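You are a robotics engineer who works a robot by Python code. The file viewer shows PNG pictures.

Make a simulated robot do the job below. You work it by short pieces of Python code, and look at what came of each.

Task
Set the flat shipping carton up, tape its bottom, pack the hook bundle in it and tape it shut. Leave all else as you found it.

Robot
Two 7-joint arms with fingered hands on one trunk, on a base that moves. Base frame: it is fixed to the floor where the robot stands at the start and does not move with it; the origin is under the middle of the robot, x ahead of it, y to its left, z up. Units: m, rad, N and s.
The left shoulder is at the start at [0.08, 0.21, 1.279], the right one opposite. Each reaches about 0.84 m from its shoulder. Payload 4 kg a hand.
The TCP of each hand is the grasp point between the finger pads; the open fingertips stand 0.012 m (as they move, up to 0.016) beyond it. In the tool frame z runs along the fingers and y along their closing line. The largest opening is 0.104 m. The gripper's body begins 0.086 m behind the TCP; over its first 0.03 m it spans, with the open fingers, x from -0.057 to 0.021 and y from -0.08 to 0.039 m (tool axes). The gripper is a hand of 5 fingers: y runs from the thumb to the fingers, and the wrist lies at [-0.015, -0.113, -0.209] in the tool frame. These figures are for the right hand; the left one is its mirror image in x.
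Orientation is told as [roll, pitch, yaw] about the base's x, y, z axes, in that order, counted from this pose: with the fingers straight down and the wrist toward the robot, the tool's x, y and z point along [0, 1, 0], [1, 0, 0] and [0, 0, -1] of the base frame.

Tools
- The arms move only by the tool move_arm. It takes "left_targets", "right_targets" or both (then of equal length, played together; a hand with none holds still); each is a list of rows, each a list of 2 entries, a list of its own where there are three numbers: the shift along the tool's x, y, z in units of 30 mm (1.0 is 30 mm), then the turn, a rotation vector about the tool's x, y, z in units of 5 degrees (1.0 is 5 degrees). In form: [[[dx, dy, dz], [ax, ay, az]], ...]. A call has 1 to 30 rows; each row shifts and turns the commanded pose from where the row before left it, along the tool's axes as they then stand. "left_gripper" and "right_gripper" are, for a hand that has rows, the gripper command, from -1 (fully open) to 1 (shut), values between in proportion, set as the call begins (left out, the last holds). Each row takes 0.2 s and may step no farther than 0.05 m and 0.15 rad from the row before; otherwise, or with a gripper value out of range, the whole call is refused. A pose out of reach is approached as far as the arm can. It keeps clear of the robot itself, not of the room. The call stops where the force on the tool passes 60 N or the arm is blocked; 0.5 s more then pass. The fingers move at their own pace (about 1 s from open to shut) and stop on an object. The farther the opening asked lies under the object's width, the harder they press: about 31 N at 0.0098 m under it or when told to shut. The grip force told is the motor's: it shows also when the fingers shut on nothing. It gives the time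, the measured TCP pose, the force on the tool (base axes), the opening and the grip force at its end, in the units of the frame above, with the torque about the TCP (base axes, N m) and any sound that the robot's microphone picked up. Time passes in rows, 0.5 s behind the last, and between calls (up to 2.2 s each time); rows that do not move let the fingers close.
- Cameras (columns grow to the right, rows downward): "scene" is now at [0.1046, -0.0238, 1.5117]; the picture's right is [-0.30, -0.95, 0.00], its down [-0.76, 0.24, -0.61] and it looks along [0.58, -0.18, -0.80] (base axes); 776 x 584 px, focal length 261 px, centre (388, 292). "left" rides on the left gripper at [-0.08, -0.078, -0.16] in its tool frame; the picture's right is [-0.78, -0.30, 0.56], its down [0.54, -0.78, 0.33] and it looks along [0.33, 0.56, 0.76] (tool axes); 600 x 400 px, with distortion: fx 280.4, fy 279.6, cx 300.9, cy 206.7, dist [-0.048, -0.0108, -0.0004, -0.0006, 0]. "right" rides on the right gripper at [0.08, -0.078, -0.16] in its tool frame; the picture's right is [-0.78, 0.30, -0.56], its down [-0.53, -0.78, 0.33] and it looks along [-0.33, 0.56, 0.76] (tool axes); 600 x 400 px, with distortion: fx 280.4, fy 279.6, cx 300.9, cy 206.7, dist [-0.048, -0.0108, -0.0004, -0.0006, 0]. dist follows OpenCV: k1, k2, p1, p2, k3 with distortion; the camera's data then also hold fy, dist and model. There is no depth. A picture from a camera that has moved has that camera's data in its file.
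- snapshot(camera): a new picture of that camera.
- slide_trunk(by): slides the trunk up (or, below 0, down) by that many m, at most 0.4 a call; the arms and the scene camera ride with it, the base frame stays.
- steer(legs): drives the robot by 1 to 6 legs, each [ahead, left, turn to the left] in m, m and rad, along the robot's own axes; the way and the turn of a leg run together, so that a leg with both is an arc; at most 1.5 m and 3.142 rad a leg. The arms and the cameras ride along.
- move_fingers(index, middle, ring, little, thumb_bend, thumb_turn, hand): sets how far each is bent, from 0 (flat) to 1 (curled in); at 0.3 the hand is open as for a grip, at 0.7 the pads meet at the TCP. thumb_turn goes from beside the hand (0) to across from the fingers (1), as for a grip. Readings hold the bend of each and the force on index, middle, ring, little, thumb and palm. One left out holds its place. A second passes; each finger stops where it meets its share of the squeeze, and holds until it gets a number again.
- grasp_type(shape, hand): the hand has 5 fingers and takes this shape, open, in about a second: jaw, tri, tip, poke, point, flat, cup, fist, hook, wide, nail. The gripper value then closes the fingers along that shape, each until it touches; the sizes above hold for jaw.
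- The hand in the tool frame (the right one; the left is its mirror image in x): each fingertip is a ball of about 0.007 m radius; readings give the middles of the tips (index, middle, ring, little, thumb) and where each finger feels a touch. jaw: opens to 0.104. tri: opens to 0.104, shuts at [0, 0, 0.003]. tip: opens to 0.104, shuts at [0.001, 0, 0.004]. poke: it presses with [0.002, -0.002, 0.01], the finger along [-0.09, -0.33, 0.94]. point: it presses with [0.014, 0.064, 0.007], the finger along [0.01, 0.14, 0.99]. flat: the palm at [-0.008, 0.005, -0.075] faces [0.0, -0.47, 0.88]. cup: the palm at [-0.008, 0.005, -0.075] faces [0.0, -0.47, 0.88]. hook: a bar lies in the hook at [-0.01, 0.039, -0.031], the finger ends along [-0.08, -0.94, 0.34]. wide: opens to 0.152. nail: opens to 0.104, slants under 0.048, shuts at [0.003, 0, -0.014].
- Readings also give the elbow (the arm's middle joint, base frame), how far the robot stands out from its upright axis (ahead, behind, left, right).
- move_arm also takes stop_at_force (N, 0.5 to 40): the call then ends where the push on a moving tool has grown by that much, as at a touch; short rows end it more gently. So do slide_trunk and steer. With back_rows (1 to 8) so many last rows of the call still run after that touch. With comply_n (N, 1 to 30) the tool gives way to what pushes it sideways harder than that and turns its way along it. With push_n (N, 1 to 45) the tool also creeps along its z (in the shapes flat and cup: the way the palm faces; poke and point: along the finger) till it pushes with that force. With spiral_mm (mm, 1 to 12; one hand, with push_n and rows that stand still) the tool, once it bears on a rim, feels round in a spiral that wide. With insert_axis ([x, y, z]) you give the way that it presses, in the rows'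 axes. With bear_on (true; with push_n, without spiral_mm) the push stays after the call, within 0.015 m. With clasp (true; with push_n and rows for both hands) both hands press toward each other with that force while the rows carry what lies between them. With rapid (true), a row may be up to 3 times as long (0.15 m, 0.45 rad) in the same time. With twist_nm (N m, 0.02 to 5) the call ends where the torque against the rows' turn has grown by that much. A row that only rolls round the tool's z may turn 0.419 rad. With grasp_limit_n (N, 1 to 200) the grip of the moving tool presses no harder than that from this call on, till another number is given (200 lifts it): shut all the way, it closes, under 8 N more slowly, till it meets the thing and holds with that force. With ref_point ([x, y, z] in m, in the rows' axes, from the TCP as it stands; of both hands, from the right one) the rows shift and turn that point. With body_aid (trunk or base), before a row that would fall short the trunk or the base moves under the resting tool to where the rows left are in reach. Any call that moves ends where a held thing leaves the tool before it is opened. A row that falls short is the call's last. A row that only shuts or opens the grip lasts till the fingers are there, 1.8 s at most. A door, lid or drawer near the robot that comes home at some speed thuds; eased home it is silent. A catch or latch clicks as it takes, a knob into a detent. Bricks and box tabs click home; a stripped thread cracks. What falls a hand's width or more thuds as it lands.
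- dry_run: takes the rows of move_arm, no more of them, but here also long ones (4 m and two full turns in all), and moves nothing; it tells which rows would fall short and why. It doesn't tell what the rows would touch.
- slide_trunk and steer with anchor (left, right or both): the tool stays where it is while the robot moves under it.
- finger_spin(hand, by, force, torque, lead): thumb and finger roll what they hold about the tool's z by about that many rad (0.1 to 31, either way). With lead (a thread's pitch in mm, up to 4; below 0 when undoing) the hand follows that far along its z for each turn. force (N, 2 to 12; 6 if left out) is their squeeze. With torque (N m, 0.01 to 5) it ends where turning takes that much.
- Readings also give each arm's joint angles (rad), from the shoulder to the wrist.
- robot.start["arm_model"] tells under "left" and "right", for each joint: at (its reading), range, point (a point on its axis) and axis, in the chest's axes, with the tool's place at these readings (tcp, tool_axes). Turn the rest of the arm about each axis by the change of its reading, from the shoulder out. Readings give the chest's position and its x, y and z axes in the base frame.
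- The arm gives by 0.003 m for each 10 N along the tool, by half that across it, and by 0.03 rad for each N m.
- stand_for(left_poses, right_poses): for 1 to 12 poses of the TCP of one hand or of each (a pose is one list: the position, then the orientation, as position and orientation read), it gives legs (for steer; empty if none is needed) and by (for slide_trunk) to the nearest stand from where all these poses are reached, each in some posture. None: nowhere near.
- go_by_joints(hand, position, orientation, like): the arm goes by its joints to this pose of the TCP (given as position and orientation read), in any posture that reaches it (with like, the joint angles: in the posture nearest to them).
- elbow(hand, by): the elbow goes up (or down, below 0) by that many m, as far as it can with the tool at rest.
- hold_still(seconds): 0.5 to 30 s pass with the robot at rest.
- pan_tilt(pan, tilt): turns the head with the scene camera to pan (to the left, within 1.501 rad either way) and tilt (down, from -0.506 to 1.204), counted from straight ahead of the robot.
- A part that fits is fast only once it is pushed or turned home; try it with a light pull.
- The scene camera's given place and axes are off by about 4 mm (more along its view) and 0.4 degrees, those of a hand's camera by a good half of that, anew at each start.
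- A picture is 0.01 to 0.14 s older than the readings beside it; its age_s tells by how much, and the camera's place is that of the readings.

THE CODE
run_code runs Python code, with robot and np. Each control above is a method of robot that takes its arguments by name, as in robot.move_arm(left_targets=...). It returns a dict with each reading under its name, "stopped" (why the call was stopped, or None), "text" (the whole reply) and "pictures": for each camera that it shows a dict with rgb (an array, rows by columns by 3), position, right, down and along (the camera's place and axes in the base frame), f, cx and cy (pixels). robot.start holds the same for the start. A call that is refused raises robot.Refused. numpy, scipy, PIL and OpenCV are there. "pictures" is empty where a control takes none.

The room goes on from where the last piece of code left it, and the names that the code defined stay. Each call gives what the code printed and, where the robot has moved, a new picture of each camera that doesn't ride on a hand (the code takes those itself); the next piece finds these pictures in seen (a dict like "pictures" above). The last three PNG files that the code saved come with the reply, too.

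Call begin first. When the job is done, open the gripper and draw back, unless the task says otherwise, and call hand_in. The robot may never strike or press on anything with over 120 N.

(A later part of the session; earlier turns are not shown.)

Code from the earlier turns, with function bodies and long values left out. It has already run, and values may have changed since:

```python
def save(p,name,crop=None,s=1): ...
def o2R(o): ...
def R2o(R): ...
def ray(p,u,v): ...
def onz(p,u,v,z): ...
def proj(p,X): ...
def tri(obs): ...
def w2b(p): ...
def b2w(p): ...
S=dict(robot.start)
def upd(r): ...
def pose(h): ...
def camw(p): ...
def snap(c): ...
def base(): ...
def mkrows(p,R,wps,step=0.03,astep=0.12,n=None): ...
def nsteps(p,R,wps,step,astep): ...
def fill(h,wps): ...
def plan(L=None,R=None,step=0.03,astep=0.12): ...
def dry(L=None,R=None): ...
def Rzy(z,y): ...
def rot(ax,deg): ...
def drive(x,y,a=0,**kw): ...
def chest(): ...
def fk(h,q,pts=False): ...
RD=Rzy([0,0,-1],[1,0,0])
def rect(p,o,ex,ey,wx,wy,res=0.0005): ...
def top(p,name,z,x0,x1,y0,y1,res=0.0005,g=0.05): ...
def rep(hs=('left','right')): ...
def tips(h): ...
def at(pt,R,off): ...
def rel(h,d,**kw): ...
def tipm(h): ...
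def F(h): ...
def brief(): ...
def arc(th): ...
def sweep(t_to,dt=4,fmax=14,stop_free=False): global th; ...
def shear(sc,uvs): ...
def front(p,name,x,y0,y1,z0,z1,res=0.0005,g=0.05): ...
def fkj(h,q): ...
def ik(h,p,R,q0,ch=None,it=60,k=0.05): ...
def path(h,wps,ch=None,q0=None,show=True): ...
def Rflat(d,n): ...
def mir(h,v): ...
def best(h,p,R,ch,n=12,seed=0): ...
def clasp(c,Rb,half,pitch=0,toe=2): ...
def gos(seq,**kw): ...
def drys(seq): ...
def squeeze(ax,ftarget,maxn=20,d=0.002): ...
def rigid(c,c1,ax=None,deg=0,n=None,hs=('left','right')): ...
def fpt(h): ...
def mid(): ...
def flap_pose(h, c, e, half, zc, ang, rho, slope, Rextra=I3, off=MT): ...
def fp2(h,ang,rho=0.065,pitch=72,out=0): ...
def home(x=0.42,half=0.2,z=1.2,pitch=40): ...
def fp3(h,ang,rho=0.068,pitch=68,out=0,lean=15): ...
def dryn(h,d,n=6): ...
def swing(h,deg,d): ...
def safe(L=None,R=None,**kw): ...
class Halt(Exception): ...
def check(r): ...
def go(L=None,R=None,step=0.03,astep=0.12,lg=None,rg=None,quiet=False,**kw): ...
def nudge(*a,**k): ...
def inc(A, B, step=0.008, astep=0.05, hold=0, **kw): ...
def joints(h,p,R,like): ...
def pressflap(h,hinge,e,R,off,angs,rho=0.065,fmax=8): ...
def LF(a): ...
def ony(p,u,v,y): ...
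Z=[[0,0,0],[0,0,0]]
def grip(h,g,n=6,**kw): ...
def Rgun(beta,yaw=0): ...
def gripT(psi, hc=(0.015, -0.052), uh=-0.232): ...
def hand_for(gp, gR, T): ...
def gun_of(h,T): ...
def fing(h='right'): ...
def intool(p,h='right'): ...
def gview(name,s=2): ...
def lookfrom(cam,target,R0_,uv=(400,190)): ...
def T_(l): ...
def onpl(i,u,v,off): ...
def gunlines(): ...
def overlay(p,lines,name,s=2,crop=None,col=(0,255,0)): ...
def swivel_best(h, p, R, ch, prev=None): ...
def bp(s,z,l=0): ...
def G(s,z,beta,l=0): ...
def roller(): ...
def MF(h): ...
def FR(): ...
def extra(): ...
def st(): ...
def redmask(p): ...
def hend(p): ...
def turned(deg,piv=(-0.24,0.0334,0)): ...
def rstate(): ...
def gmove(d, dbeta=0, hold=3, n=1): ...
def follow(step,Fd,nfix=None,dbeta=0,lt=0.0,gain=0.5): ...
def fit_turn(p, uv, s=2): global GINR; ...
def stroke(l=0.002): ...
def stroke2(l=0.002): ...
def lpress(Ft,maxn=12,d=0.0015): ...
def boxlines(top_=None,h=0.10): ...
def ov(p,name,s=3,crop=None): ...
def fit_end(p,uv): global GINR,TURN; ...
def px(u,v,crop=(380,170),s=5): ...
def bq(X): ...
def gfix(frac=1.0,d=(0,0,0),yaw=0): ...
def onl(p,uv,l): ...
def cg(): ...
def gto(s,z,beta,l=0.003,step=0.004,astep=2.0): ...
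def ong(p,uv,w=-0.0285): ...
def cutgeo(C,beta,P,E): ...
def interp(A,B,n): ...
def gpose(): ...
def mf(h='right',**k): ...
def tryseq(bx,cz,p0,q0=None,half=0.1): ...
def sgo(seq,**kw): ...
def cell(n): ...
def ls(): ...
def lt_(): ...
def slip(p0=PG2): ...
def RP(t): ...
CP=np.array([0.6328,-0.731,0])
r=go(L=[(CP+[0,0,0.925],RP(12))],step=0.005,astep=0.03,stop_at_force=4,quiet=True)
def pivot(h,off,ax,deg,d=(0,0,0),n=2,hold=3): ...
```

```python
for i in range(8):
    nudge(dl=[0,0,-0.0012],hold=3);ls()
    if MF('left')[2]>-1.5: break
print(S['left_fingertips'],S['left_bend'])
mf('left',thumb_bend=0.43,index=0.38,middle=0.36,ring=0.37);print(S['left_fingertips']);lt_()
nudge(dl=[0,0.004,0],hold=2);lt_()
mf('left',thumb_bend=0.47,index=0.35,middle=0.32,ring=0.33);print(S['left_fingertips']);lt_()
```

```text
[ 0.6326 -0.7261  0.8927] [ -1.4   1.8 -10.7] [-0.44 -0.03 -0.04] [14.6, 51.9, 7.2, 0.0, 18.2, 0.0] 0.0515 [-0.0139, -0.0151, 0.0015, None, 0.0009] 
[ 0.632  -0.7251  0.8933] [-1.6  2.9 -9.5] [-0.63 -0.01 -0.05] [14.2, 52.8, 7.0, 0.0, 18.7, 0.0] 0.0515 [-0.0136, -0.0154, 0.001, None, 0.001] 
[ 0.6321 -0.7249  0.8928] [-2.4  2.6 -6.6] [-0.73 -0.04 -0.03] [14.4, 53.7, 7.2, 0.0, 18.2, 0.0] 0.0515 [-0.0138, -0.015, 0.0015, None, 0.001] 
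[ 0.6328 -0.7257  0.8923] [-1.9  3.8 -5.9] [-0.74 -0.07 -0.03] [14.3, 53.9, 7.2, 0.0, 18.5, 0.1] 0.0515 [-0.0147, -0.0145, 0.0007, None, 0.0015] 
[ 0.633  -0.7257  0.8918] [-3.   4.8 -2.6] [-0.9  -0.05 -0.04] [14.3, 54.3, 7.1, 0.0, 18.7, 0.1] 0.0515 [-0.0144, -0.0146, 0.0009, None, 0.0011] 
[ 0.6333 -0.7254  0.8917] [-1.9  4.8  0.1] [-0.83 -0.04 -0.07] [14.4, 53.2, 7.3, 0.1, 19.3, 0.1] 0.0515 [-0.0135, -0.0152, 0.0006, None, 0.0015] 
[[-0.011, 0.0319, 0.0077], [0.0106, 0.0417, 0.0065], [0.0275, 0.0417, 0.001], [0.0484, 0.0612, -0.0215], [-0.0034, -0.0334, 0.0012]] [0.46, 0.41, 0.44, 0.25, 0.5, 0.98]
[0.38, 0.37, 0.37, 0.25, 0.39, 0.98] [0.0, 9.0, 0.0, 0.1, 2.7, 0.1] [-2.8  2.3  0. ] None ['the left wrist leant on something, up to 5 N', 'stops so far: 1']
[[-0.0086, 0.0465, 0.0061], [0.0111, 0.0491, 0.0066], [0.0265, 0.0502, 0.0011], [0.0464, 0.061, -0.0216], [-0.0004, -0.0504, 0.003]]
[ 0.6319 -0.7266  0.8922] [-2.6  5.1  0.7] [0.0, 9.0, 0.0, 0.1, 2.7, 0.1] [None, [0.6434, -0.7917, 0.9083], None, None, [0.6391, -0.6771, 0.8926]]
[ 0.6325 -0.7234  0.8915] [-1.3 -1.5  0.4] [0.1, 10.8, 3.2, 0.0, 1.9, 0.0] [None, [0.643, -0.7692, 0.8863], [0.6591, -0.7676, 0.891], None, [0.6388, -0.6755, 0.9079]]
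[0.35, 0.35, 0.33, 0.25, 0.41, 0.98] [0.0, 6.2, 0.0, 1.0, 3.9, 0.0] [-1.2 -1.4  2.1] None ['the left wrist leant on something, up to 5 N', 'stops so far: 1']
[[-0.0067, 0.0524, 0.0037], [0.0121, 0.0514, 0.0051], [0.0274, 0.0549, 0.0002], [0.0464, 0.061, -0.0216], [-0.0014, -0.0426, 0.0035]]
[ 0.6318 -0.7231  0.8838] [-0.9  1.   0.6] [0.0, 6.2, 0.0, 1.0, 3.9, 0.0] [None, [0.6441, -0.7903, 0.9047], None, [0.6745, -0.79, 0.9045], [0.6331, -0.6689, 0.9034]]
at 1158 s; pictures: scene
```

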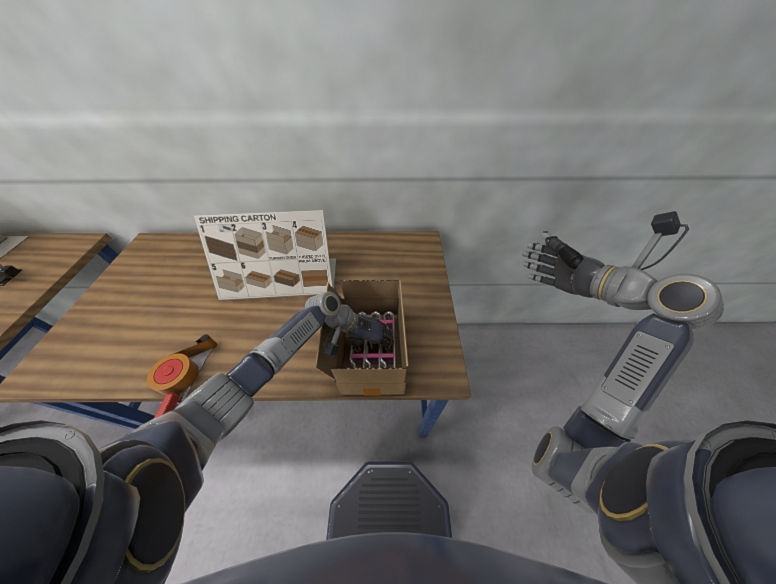

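```python
nudge(dl=[0,0.003,0.003],hold=2);lt_()
mf('left',thumb_bend=0.51,index=0.33,middle=0.31,ring=0.31,little=0.28);lt_()
for i in range(10):
    nudge(dl=[0,0,0.003],hold=2);lt_()
    if MF('left')[2]<-9: break
```

```text
[ 0.6341 -0.7208  0.8883] [-0.3 -2.  -0.1] [0.0, 3.3, 0.1, 0.0, 0.2, 0.0] [None, [0.6444, -0.7694, 0.8805], None, None, None]
[0.35, 0.3, 0.31, 0.29, 0.55, 0.98] [0.0, 1.1, 0.0, 0.0, 0.0, 0.0] [ 0.6  1.2 -0.6] None ['the left wrist leant on something, up to 4 N', 'stops so far: 1']
[ 0.6321 -0.7186  0.8857] [ 0.  -2.2  0.3] [0.0, 1.1, 0.0, 0.0, 0.0, 0.0] [None, [0.6422, -0.7902, 0.8968], None, None, None]
[ 0.6328 -0.7201  0.8901] [ 0.2 -1.3 -0.6] [0.0, 1.6, 0.1, 0.0, 0.0, 0.0] [None, [0.6419, -0.7706, 0.885], None, None, None]
[ 0.6312 -0.7196  0.8934] [-0.1 -1.   0.4] [0.0, 2.4, 0.0, 0.1, 0.0, 0.0] [None, [0.6395, -0.7916, 0.9054], None, None, None]
[ 0.6326 -0.7183  0.8961] [ 0.1 -0.5 -0.4] [0.0, 2.2, 0.0, 0.1, 0.0, 0.0] [None, [0.6385, -0.7904, 0.9065], None, None, None]
[ 0.6322 -0.7184  0.8986] [ 0.1 -1.4 -0. ] [0.0, 0.6, 0.1, 0.0, 0.0, 0.1] [None, [0.6372, -0.7918, 0.9078], None, None, None]
[ 0.6317 -0.7188  0.9014] [-0.4 -1.4 -0.1] [0.0, 0.1, 0.0, 0.0, 0.0, 0.0] 
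[ 0.6311 -0.72    0.9035] [ 0.3 -0.1  0. ] [0.0, 0.1, 0.0, 0.1, 0.0, 0.0] 
[ 0.6322 -0.7198  0.9077] [-0.3 -0.1  0.1] [0.0, 0.0, 0.0, 0.1, 0.0, 0.1] 
[ 0.6328 -0.7188  0.9104] [-0.1  0.1  0.5] [0.0, 0.0, 0.0, 0.0, 0.1, 0.0] 
[ 0.6328 -0.7189  0.9112] [ 0.4 -0.1 -0.2] [0.0, 0.0, 0.1, 0.0, 0.0, 0.0] 
[ 0.634  -0.7204  0.9148] [-0.4 -0.4 -0.1] [0.0, 0.0, 0.1, 0.0, 0.0, 0.0]
at 1170 s; pictures: scene
```

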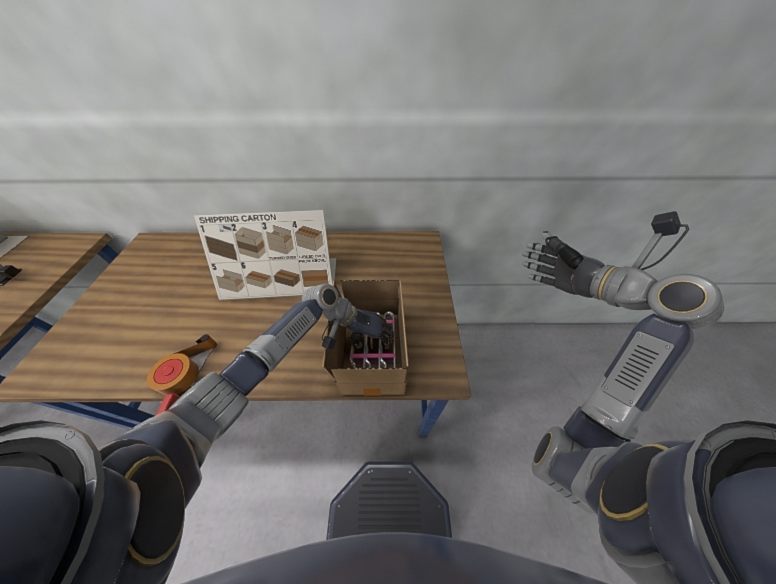

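```python
go(L=[(np.array([0.633,-0.728,0.96]),RP(4)),(np.array([0.633,-0.728,1.12]),RP(4))],step=0.012,quiet=True)
pl=snap('left');save(pl,'b.png',s=2)
safe(L=[(np.array([0.60,-0.55,1.17]),rot('z',-60)@RD)])
ps=snap('scene');top(ps,'a.png',1.055,0.45,0.82,-0.88,-0.57,res=0.0004)
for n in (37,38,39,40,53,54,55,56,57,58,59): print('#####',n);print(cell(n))
```

```text
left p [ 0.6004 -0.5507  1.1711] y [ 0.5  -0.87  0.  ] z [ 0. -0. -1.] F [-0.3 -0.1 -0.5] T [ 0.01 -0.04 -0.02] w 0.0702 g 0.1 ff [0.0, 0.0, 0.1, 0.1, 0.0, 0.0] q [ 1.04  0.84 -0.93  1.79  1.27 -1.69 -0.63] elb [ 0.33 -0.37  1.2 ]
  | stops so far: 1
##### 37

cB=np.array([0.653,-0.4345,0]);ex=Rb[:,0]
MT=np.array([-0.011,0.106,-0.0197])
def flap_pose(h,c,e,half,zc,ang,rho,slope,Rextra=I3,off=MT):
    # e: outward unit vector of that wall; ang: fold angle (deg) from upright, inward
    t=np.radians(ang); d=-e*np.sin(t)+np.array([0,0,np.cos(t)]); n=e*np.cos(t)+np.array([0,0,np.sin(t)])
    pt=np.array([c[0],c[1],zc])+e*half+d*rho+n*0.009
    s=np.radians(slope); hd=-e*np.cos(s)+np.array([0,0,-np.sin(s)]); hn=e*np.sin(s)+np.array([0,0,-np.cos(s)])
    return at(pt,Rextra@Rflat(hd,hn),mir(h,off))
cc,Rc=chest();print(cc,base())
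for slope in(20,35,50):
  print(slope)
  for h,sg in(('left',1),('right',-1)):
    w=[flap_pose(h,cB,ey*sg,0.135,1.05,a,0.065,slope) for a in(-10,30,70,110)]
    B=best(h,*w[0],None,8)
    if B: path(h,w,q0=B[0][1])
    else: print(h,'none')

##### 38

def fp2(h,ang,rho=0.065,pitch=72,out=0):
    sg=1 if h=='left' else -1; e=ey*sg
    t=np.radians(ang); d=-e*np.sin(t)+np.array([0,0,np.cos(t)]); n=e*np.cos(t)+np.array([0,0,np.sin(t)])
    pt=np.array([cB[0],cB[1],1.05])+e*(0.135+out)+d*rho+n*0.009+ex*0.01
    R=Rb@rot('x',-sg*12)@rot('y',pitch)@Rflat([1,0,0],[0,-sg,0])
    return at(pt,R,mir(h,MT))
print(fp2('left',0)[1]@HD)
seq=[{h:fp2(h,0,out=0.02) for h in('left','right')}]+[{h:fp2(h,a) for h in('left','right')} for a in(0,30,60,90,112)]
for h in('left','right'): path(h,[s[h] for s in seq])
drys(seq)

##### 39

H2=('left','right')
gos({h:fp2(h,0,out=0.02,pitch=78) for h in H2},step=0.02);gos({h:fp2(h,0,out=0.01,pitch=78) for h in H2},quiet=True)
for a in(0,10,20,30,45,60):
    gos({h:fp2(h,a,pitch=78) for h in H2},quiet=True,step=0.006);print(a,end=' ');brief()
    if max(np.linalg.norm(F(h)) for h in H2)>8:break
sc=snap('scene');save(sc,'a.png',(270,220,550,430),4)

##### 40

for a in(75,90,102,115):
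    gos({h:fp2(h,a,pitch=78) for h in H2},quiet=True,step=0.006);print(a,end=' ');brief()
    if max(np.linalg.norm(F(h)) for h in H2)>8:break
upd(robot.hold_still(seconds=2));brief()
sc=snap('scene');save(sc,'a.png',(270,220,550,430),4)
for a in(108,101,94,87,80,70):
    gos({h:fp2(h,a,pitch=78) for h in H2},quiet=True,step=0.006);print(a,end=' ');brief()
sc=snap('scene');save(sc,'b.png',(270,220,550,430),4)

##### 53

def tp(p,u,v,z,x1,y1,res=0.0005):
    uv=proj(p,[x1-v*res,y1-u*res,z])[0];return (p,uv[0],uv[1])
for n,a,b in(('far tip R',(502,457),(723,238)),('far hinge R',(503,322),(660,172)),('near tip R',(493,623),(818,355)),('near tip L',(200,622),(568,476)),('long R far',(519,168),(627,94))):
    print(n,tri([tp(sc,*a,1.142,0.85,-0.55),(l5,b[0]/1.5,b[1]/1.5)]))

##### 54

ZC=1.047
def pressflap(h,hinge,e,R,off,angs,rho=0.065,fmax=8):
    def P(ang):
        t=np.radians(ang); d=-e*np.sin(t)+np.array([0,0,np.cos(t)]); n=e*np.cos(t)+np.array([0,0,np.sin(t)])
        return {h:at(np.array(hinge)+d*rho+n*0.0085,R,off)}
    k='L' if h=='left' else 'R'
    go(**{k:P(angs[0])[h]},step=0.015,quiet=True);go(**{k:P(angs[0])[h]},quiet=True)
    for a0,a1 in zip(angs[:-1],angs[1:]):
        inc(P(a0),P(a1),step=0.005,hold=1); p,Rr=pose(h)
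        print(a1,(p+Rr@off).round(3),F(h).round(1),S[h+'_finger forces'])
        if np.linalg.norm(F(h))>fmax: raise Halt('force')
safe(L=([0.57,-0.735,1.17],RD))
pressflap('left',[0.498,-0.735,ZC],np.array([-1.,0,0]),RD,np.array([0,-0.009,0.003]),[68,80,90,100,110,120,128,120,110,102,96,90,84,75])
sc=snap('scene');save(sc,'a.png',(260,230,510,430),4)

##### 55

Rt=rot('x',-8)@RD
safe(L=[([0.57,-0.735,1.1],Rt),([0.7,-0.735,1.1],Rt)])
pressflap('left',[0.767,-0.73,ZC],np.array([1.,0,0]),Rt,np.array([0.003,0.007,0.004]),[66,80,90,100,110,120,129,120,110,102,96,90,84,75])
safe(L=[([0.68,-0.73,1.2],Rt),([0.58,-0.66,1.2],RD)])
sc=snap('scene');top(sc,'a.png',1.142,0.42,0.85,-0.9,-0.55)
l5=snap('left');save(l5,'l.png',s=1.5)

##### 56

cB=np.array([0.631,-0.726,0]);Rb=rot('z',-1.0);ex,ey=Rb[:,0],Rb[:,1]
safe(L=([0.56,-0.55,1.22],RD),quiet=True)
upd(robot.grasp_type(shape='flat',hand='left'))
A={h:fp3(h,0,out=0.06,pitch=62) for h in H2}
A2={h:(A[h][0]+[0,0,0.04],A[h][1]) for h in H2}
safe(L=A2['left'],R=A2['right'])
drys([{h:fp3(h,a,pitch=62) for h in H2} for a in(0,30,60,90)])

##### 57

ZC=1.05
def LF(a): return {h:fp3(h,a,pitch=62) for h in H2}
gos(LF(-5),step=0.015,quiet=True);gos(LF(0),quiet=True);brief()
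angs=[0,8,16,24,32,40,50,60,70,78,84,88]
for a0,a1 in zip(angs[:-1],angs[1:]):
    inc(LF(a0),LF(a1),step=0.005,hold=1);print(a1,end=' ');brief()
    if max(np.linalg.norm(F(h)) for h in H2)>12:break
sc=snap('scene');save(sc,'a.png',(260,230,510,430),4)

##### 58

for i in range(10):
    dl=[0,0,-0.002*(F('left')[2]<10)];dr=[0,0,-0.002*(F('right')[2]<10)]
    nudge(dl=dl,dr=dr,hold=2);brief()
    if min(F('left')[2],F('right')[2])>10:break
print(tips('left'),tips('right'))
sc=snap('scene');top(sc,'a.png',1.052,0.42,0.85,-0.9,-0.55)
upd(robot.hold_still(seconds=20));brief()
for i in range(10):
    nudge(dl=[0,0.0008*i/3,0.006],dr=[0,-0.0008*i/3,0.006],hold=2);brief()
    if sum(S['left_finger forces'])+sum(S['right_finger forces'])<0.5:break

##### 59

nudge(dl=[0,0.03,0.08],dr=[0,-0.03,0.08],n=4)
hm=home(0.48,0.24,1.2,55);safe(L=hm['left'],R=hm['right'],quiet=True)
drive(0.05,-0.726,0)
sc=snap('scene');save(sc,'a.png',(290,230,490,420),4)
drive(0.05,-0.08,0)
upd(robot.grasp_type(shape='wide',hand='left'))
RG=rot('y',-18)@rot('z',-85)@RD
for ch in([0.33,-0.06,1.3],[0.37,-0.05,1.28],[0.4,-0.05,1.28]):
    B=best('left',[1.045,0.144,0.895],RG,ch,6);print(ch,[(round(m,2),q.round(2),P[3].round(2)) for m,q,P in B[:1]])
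at 1176 s; pictures: scene, b.png, a.png
```

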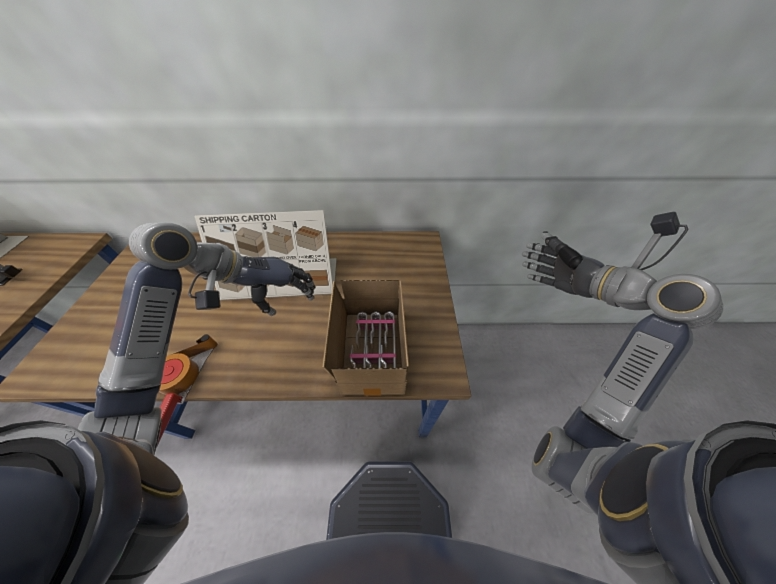

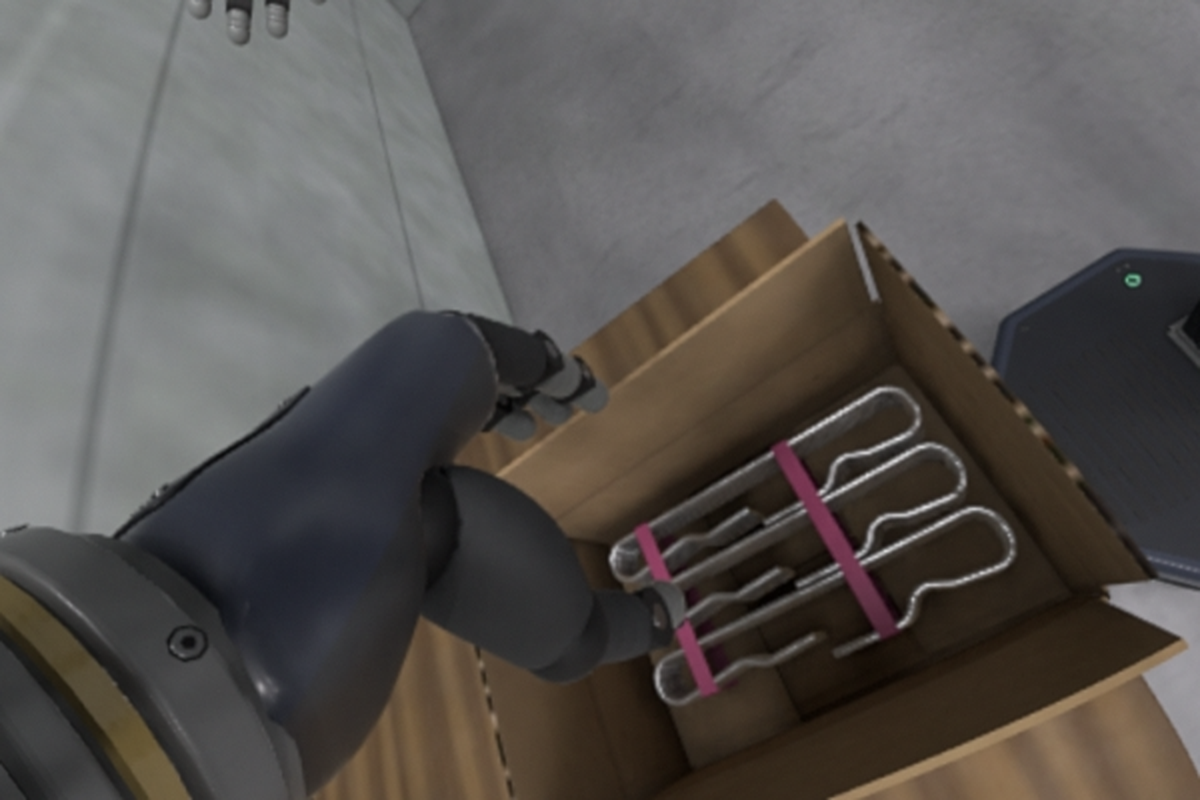

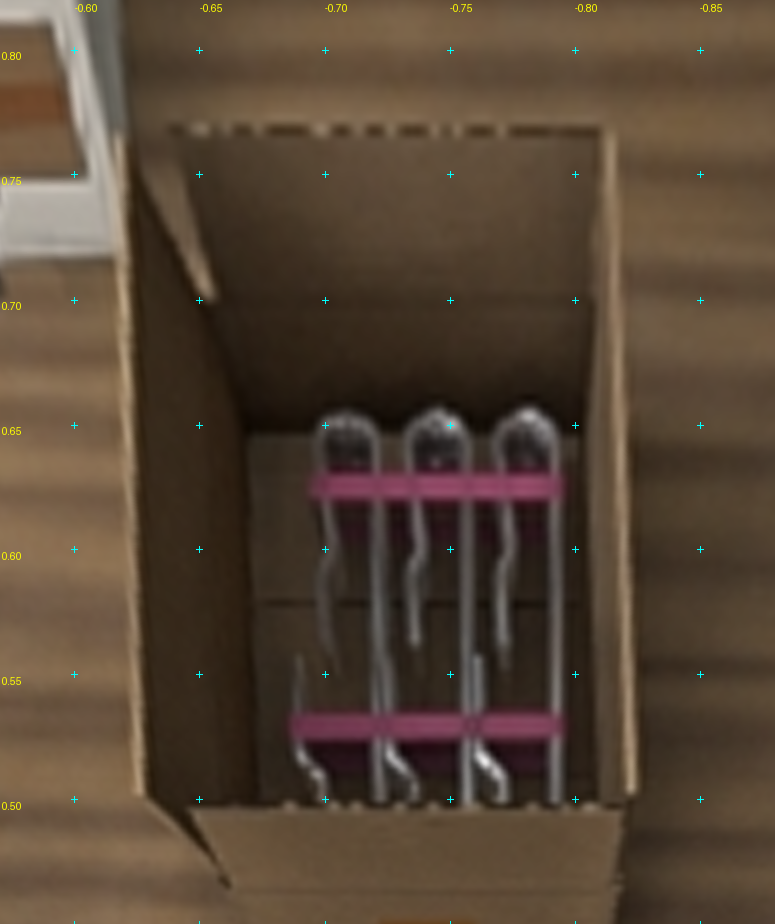

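```python
ZS=0.9595
def pressflap2(h,hinge,e,Rf,off,angs,rho=0.065,fmax=9,first=True):
    def P(ang):
        t=np.radians(ang); d=-e*np.sin(t)+np.array([0,0,np.cos(t)]); n=e*np.cos(t)+np.array([0,0,np.sin(t)])
        return {h:at(np.array(hinge)+d*rho+n*0.0085,Rf(ang),off)}
    k='L' if h=='left' else 'R'
    if first is None: return P
    if first: go(**{k:P(angs[0])[h]},step=0.015,quiet=True);go(**{k:P(angs[0])[h]},quiet=True)
    for a0,a1 in zip(angs[:-1],angs[1:]):
        inc(P(a0),P(a1),step=0.005,hold=1); p,Rr=pose(h)
        print(a1,(p+Rr@off).round(3),F(h).round(1),S[h+'_finger forces'],extra()[:-1] or '')
        if np.linalg.norm(F(h))>fmax: raise Halt('force')
    return P
Rn=lambda a_: rot('x',-8)@rot('y',-30*np.clip((80-a_)/80,0,1))@RD
HNEAR=[0.498,-0.733,ZS];offn=np.array([0,-0.006,0.003])
Pn=pressflap2('left',HNEAR,np.array([-1.,0,0]),Rn,offn,[0],first=None)
path('left',[Pn(a_)['left'] for a_ in(-25,0,40,80,124)])
b=base();drive(0.08,-0.78,0)
path('left',[Pn(a_)['left'] for a_ in(-25,0,40,80,124)])
dry(L=[(Pn(-25)['left'][0]+[0,0,0.1],Pn(-25)['left'][1])]+[Pn(a_)['left'] for a_ in(-25,0,40,80,124)])
```

```text
l q [ 0.14 -0.85 -0.59  1.97  1.4   0.36 -1.57] err 0.000 margin 0.31 j2 elb [-0.   -0.59  1.22] wr [ 0.26 -0.7   1.14]
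l q [-0.12 -0.63 -0.53  1.99  1.77  0.59 -1.78] err 0.000 margin 0.52 j2 elb [ 0.04 -0.53  1.17] wr [ 0.29 -0.7   1.15]
l q [-0.54 -0.28 -0.14  2.    2.56  0.97 -2.26] err 0.000 margin 0.31 j5 elb [ 0.15 -0.51  1.12] wr [ 0.37 -0.69  1.19]
l q [-0.47 -0.05 -0.02  1.83  2.84  1.15 -2.57] err 0.040 margin 0.02 j5 elb [ 0.2  -0.55  1.11] wr [ 0.45 -0.69  1.19]
l q [-0.54 -0.1   0.03  1.7   2.84  0.99 -2.51] err 0.027 margin 0.02 j5 elb [ 0.19 -0.54  1.11] wr [ 0.45 -0.69  1.14]
base [ 0.0793 -0.78   -0.003 ] None
l q [ 0.77 -0.86 -0.72  1.91  0.42 -0.12 -0.86] err 0.000 margin 0.29 j2 elb [-0.02 -0.73  1.22] wr [ 0.26 -0.7   1.14]
l q [ 0.87 -0.81 -0.81  1.9   0.11 -0.19 -0.58] err 0.000 margin 0.34 j2 elb [-0.   -0.73  1.21] wr [ 0.29 -0.7   1.15]
l q [ 1.08 -0.41 -1.25  1.83 -0.38 -0.78  0.16] err 0.000 margin 0.73 j4 elb [ 0.08 -0.67  1.13] wr [ 0.37 -0.69  1.19]
l q [ 1.71 -0.59 -1.59  1.6  -0.37 -0.99 -0.15] err 0.000 margin 0.16 j1 elb [ 0.16 -0.74  1.16] wr [ 0.45 -0.69  1.19]
l q [ 1.67 -0.5  -1.56  1.48 -0.31 -0.86 -0.09] err 0.000 margin 0.20 j1 elb [ 0.15 -0.72  1.14] wr [ 0.45 -0.69  1.14]
every row is in reach
left fingertips at the last pose, as now bent (base frame): [[0.408, -0.873, 0.928], [0.418, -0.858, 0.925], [0.423, -0.842, 0.927], [0.429, -0.824, 0.945], [0.327, -0.848, 0.929]]
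at 1178 s; pictures: scene
```

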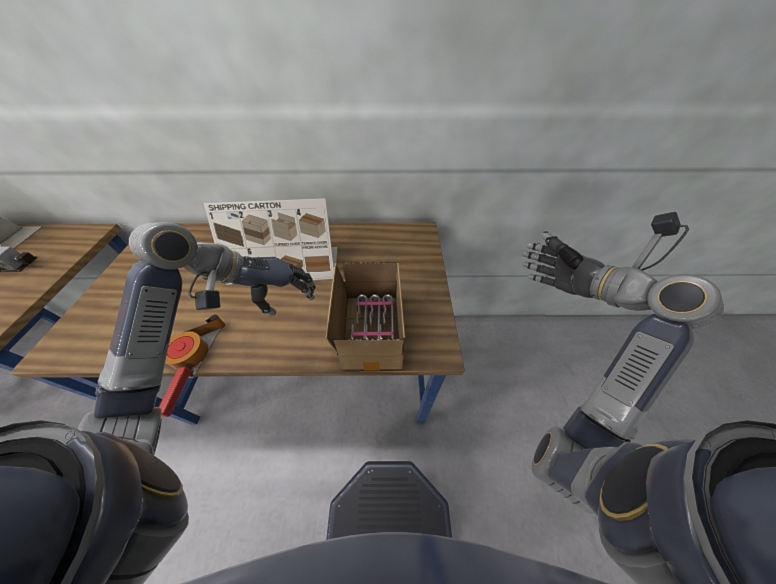

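```python
Rn=lambda a_: rot('x',-8)@rot('y',-22*np.clip((80-a_)/80,0,1))@RD
Pn=pressflap2('left',HNEAR,np.array([-1.,0,0]),Rn,offn,[0],first=None)
drive(-0.04,-0.86,0)
upd(robot.grasp_type(shape='jaw',hand='left'))
A=(Pn(-25)['left'][0]+[0,0,0.1],Pn(-25)['left'][1])
path('left',interp(pose('left'),A,3)+[Pn(a_)['left'] for a_ in(-25,0,40,80,124)])
safe(L=interp(pose('left'),A,3),lg=1.0)
dry(L=[Pn(a_)['left'] for a_ in(-25,0,40,80,124)])
```

```text
base [-0.0455 -0.8611 -0.006 ] None
l q [ 1.18  0.75 -1.18  1.93  1.05 -1.35 -0.29] err 0.000 margin 0.63 j4 elb [ 0.1  -0.46  1.18] wr [ 0.33 -0.56  1.35]
l q [ 1.09  0.37 -1.13  2.04  0.51 -1.25 -0.04] err 0.000 margin 0.53 j4 elb [ 0.07 -0.55  1.12] wr [ 0.3  -0.62  1.31]
l q [ 0.79  0.1  -1.02  2.02 -0.1  -1.05  0.36] err 0.000 margin 0.55 j4 elb [ 0.04 -0.63  1.11] wr [ 0.28 -0.7   1.27]
l q [ 0.78 -0.14 -0.86  1.78 -0.09 -0.66  0.14] err 0.000 margin 0.78 j4 elb [-0.01 -0.68  1.11] wr [ 0.28 -0.7   1.17]
l q [ 0.71  0.02 -0.88  1.73 -0.11 -0.71  0.31] err 0.000 margin 0.83 j4 elb [ 0.02 -0.64  1.11] wr [ 0.31 -0.7   1.18]
l q [ 0.56  0.39 -0.9   1.52  0.09 -0.94  0.48] err 0.000 margin 1.05 j4 elb [ 0.12 -0.58  1.12] wr [ 0.39 -0.69  1.2 ]
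l q [ 0.43  0.61 -0.88  1.21  0.31 -0.98  0.46] err 0.000 margin 1.03 j6 elb [ 0.18 -0.57  1.15] wr [ 0.45 -0.69  1.19]
l q [ 0.4   0.56 -0.87  1.09  0.28 -0.84  0.45] err 0.000 margin 1.06 j4 elb [ 0.17 -0.58  1.15] wr [ 0.45 -0.69  1.14]
left p [ 0.4667 -0.7334  1.1198] y [0.93 0.05 0.37] z [ 0.38 -0.13 -0.92] F [ 0.5  0.2 -0.4] T [0.03 0.01 0.01] w 0.0514 g 0.0 ff [0.0, 0.0, 0.1, 0.1, 0.1, 0.1] q [ 0.87  0.1  -1.11  2.03 -0.11 -1.05  0.37] elb [ 0.04 -0.62  1.11]
  | stops so far: 1
every row is in reach
left fingertips at the last pose, as now bent (base frame): [[0.409, -0.872, 0.93], [0.372, -0.845, 0.927], [0.376, -0.829, 0.929], [0.381, -0.812, 0.939], [0.327, -0.844, 0.93]]
at 1184 s; pictures: scene
```

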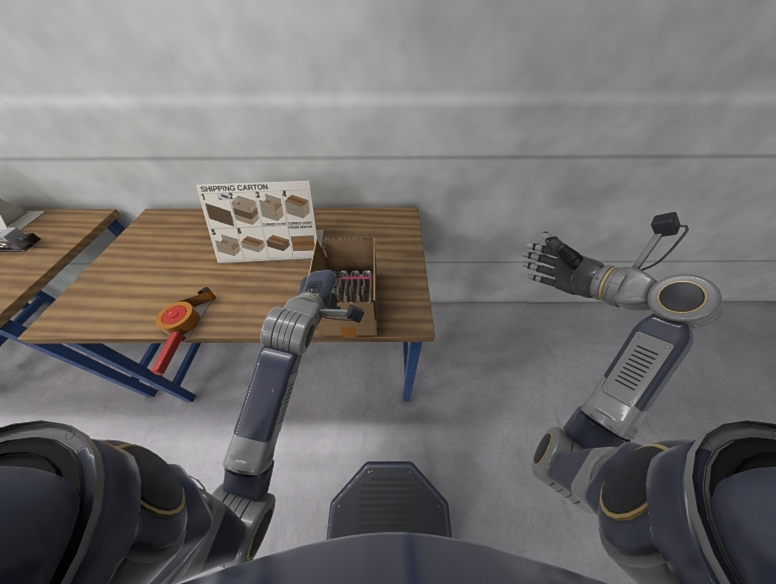

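```python
fing('left');print(S['left_gripper_width'],S['left_grasp_force']);print([l for l in S['text'].split('\n') if 'left' in l and ('shape' in l or 'hand' in l)])
grip('left',1.0,n=5);fing('left')
save(snap('left'),'a.png',s=2)
```

```text
[0.32, 0.64, 0.65, 0.66, 0.52, 1.0] [0.0, 0.0, 0.1, 0.1, 0.1, 0.1] F [ 0.5  0.2 -0.4] T [0.03 0.01 0.01] 
   tips [[-0.0064, 0.0555, 0.004], [0.012, 0.0141, 0.0031], [0.0271, 0.0141, -0.0003], [0.0423, 0.0148, -0.0113], [-0.0005, -0.0316, 0.0032]] 
   touch None
0.0514 0.0
['left_shape: jaw']
left p [ 0.4665 -0.7334  1.12  ] y [0.93 0.05 0.37] z [ 0.38 -0.12 -0.92] F [ 0.3  0.4 -0.2] T [-0.01  0.01 -0.01] w 0.0211 g 31.2 ff [0.1, 0.1, 0.1, 0.0, 0.0, 0.2] q [ 0.87  0.1  -1.11  2.03 -0.11 -1.05  0.37] elb [ 0.04 -0.62  1.11]
  | left_mean force: [0.13, -0.02, 0.11]
  | right_mean force: [-0.03, -0.19, 0.05]
  | stops so far: 1
[0.44, 0.75, 0.57, 0.57, 0.78, 1.0] [0.1, 0.1, 0.1, 0.0, 0.0, 0.2] F [ 0.3  0.4 -0.2] T [-0.01  0.01 -0.01] 
   tips [[-0.0059, 0.0342, 0.0078], [0.01, -0.0057, -0.0017], [0.0282, 0.0241, -0.0001], [0.042, 0.0267, -0.0121], [-0.0037, 0.0207, -0.01]] 
   touch None
at 1188 s; pictures: scene, a.png
```

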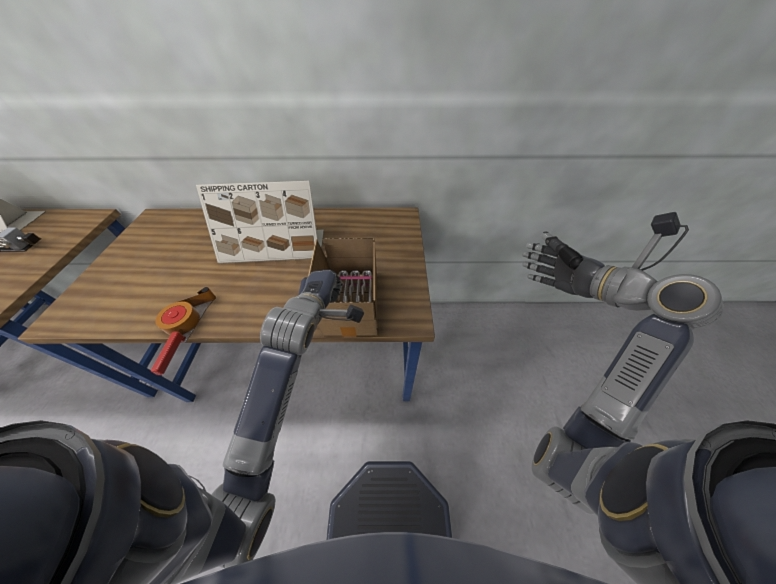

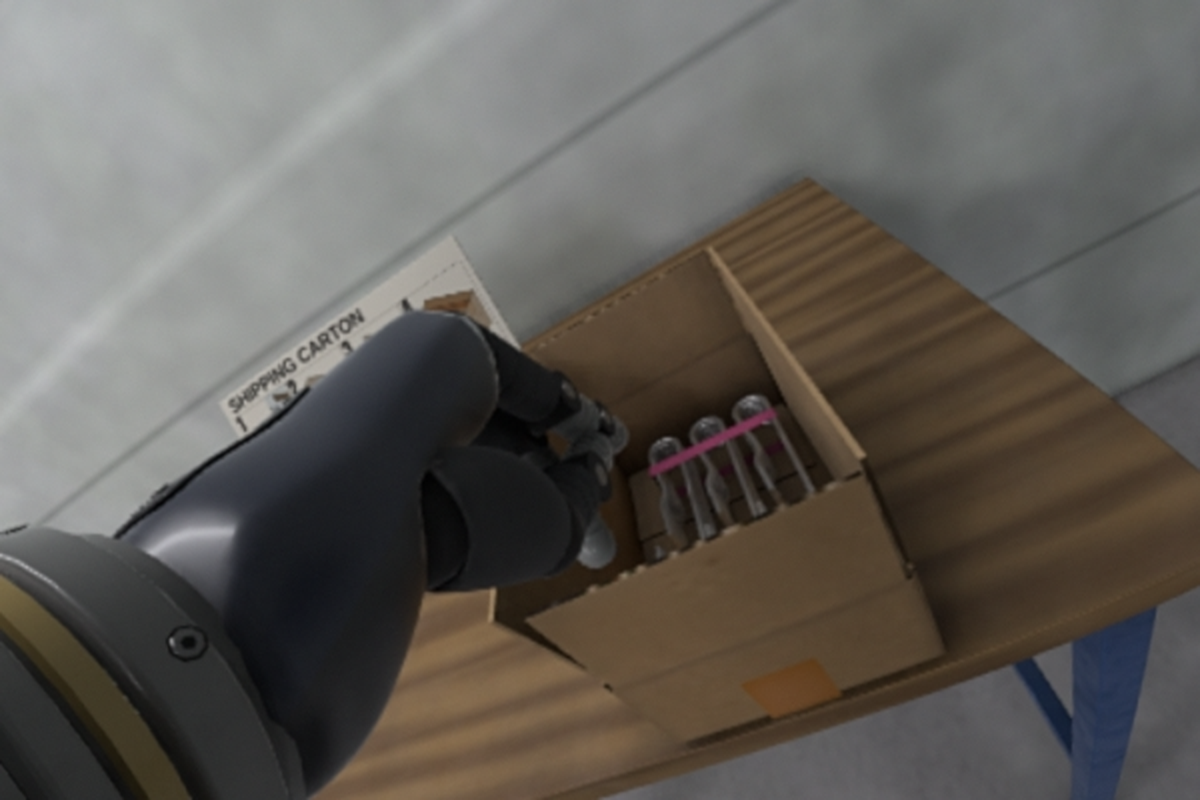

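```python
grip('left',-1.0,n=7);fing('left')
upd(robot.grasp_type(shape='jaw',hand='left'));fing('left')
grip('left',1.0,n=8);fing('left')
```

```text
left p [ 0.4665 -0.7334  1.12  ] y [0.93 0.05 0.37] z [ 0.38 -0.12 -0.92] F [ 0.6 -0.3 -1. ] T [0.02 0.01 0.02] w 0.0979 g 0.0 ff [0.0, 0.0, 0.0, 0.0, 0.0, 0.0] q [ 0.87  0.1  -1.11  2.03 -0.11 -1.05  0.37] elb [ 0.04 -0.62  1.11]
  | left_mean force: [0.06, 0.07, 0.02]
  | right_mean force: [-0.07, 0.02, 0.01]
  | stops so far: 1
[0.31, 0.3, 0.3, 0.3, 0.34, 0.97] [0.0, 0.0, 0.0, 0.0, 0.0, 0.0] F [ 0.6 -0.3 -1. ] T [0.02 0.01 0.02] 
   tips [[-0.0057, 0.057, 0.0028], [0.0111, 0.0597, 0.0041], [0.028, 0.0598, 0.0006], [0.0427, 0.0568, -0.0186], [0.0001, -0.0589, 0.0014]] 
   touch None
[0.31, 0.3, 0.3, 0.3, 0.34, 0.97] [0.0, 0.0, 0.0, 0.0, 0.0, 0.1] F [ 0.6 -0.8  0.5] T [0.   0.   0.05] 
   tips [[-0.0057, 0.057, 0.0028], [0.0111, 0.0597, 0.0041], [0.028, 0.0598, 0.0006], [0.0427, 0.0568, -0.0186], [0.0001, -0.0589, 0.0014]] 
   touch None
left p [ 0.4665 -0.7334  1.1199] y [0.93 0.05 0.37] z [ 0.38 -0.13 -0.92] F [-0.4 -0.9  0. ] T [-0.02 -0.01  0.  ] w 0.0106 g 0.0 ff [0.1, 0.0, 0.1, 0.1, 0.1, 0.1] q [ 0.87  0.1  -1.11  2.03 -0.11 -1.05  0.37] elb [ 0.04 -0.62  1.11]
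  | left_mean force: [-0.01, 0.09, 0.03]
  | right_mean force: [0.01, 0.08, -0.03]
  | stops so far: 1
[0.49, 0.71, 0.7, 0.71, 0.73, 1.0] [0.1, 0.0, 0.1, 0.1, 0.1, 0.1] F [-0.4 -0.9  0. ] T [-0.02 -0.01  0.  ] 
   tips [[-0.0061, 0.0351, 0.005], [0.0105, 0.0032, 0.0042], [0.0285, 0.0045, -0.0002], [0.0436, 0.0056, -0.0121], [0.0, -0.0048, 0.0035]] 
   touch None
at 1204 s; pictures: scene
```

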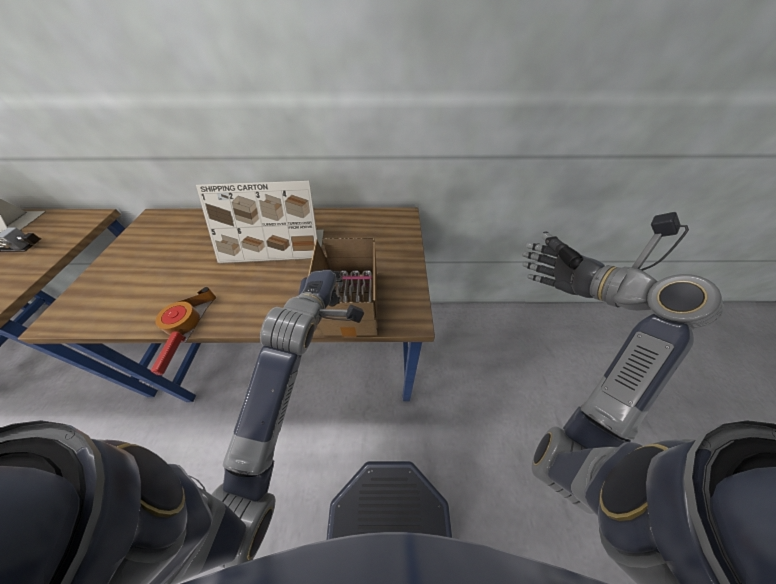

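```python
upd(robot.hold_still(seconds=1));fing('left')
upd(robot.grasp_type(shape='flat',hand='left'));fing('left')
upd(robot.grasp_type(shape='jaw',hand='left'));fing('left')
grip('left',1.0,n=4);fing('left')
upd(robot.hold_still(seconds=2));fing('left')
```

```text
[0.7, 0.72, 0.71, 0.71, 0.74, 1.0] [0.1, 0.0, 0.0, 0.1, 0.0, 0.0] F [-0.4 -0.4 -0.6] T [0.04 0.   0.05] 
   tips [[-0.0062, 0.0058, 0.0039], [0.0104, 0.001, 0.0034], [0.0275, 0.0038, -0.0001], [0.0436, 0.0056, -0.0121], [-0.0001, -0.0011, 0.0005]] 
   touch None
[0.03, 0.05, 0.05, 0.08, 0.33, 0.23] [0.0, 0.1, 0.0, 0.0, 0.0, 0.0] F [ 0.1 -0.5  0.7] T [ 0.01 -0.01  0.  ] 
   tips [[-0.0116, 0.0919, -0.0193], [0.0111, 0.0997, -0.0132], [0.0329, 0.0929, -0.02], [0.0556, 0.0703, -0.0313], [-0.0423, 0.0542, -0.0461]] 
   touch None
[0.28, 0.27, 0.25, 0.27, 0.33, 0.93] [0.1, 0.1, 0.0, 0.0, 0.0, 0.1] F [-0.9 -0.5  0.3] T [ 0.01 -0.01 -0.01] 
   tips [[-0.0069, 0.0625, 0.0016], [0.0108, 0.0639, 0.004], [0.0281, 0.0652, -0.0022], [0.0445, 0.059, -0.0207], [-0.0066, -0.0539, 0.0043]] 
   touch None
left p [ 0.4665 -0.7334  1.1199] y [0.93 0.05 0.37] z [ 0.38 -0.12 -0.92] F [ 0.1 -0.3 -0.6] T [-0.01  0.03  0.  ] w 0.0 g 30.5 ff [0.1, 0.1, 0.0, 0.0, 0.0, 0.0] q [ 0.87  0.1  -1.11  2.03 -0.11 -1.05  0.37] elb [ 0.04 -0.62  1.11]
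  | left_mean force: [0.02, -0.02, -0.03]
  | right_mean force: [-0.06, -0.12, -0.07]
  | stops so far: 1
[0.71, 0.72, 0.71, 0.71, 0.75, 1.0] [0.1, 0.1, 0.0, 0.0, 0.0, 0.0] F [ 0.1 -0.3 -0.6] T [-0.01  0.03  0.  ] 
   tips [[-0.006, 0.0019, 0.0036], [0.0122, 0.0006, 0.0027], [0.0271, 0.0039, 0.0012], [0.0433, 0.005, -0.0122], [0.0016, 0.001, 0.0001]] 
   touch None
[0.72, 0.71, 0.71, 0.71, 0.78, 1.0] [0.1, 0.1, 0.0, 0.0, 0.0, 0.1] F [ 0.2 -0.9 -0.5] T [ 0.02 -0.03  0.01] 
   tips [[-0.0063, -0.0007, 0.0019], [0.0126, 0.0023, 0.0028], [0.0271, 0.0039, 0.0012], [0.0433, 0.005, -0.0122], [0.003, 0.0073, -0.002]] 
   touch None
at 1215 s; pictures: scene
```

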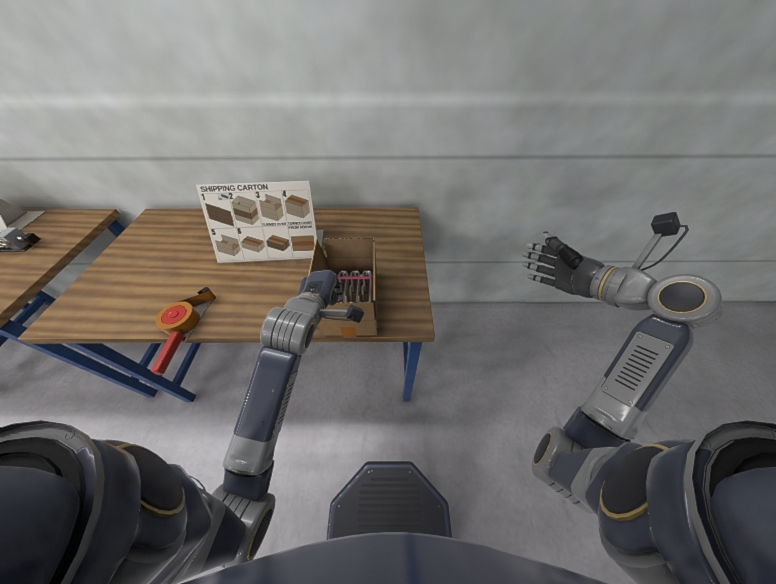

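```python
grip('left',0.88,n=4);print(S['left_fingertips'])
offn=np.array([0,-0.008,0.003])
Pn=pressflap2('left',HNEAR,np.array([-1.,0,0]),Rn,offn,[-30,-20,-10,0,10,20,32,44,56,68,80,90,100,110,118,124])
save(snap('left'),'a.png',s=2);save(snap('right'),'b.png',s=2)
```

```text
left p [ 0.4665 -0.7334  1.1199] y [0.93 0.05 0.37] z [ 0.38 -0.12 -0.92] F [-0.9  0.3 -0.2] T [-0.02  0.   -0.03] w 0.0057 g 0.0 ff [0.1, 0.2, 0.0, 0.1, 0.0, 0.1] q [ 0.87  0.1  -1.11  2.03 -0.11 -1.05  0.37] elb [ 0.04 -0.62  1.11]
  | left_mean force: [-0.09, -0.01, 0.21]
  | right_mean force: [0.08, 0.04, -0.12]
  | stops so far: 1
[[-0.0053, 0.0094, 0.0034], [0.0101, 0.0098, 0.0037], [0.0274, 0.0095, -0.0003], [0.0436, 0.0127, -0.0119], [0.0002, -0.011, 0.0024]]
-20 [ 0.466 -0.732  1.02 ] [-0.8  0.4  0. ] [0.0, 0.6, 0.0, 0.0, 0.0, 0.0] 
-10 [ 0.478 -0.732  1.023] [-2.1  0.8  0.7] [0.0, 2.2, 0.0, 0.0, 0.1, 0.0] 
0 [ 0.488 -0.733  1.025] [-3.5 -0.9 -0.5] [0.0, 3.1, 0.0, 0.0, 0.1, 0.0] 
10 [ 0.501 -0.732  1.026] [-4.5  0.8  0.3] [0.1, 3.5, 0.1, 0.0, 0.0, 0.0] 
20 [ 0.51  -0.734  1.026] [-3.8 -0.7  1.1] [0.0, 3.2, 0.1, 0.0, 0.0, 0.0] 
32 [ 0.525 -0.732  1.021] [-2.3  0.   2. ] [0.0, 3.0, 0.0, 0.0, 0.1, 0.1] 
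44 [ 0.536 -0.732  1.014] [-3.5 -0.8  1.6] [0.3, 3.0, 0.0, 0.1, 0.0, 0.1] 
56 [ 0.547 -0.73   1.005] [-3.4 -0.2  2.7] [0.0, 3.0, 0.0, 0.1, 0.0, 0.1] 
68 [ 0.554 -0.732  0.994] [-1.5 -0.9  2.4] [0.1, 3.3, 0.0, 0.0, 0.0, 0.0] 
80 [ 0.56  -0.732  0.983] [-1.9 -0.8  4.9] [0.0, 4.1, 0.1, 0.0, 0.1, 0.0] 
90 [ 0.563 -0.731  0.972] [-1.3 -1.4  2.2] [0.1, 2.7, 0.0, 0.1, 0.0, 0.1] 
100 [ 0.562 -0.732  0.959] [-1.9 -0.3  3.5] [0.0, 0.0, 0.1, 0.0, 3.1, 0.0] 
110 [ 0.563 -0.733  0.947] [ 0.9 -0.1  2.4] [0.0, 0.1, 0.1, 0.1, 3.1, 0.1] 
118 [ 0.56  -0.731  0.939] [-0.4  0.4  4. ] [0.0, 0.0, 0.1, 0.0, 3.8, 0.1] 
124 [ 0.557 -0.731  0.934] [1.6 0.5 4.8] [0.0, 0.1, 0.1, 0.0, 4.2, 0.1]
at 1234 s; pictures: scene, a.png, b.png
```

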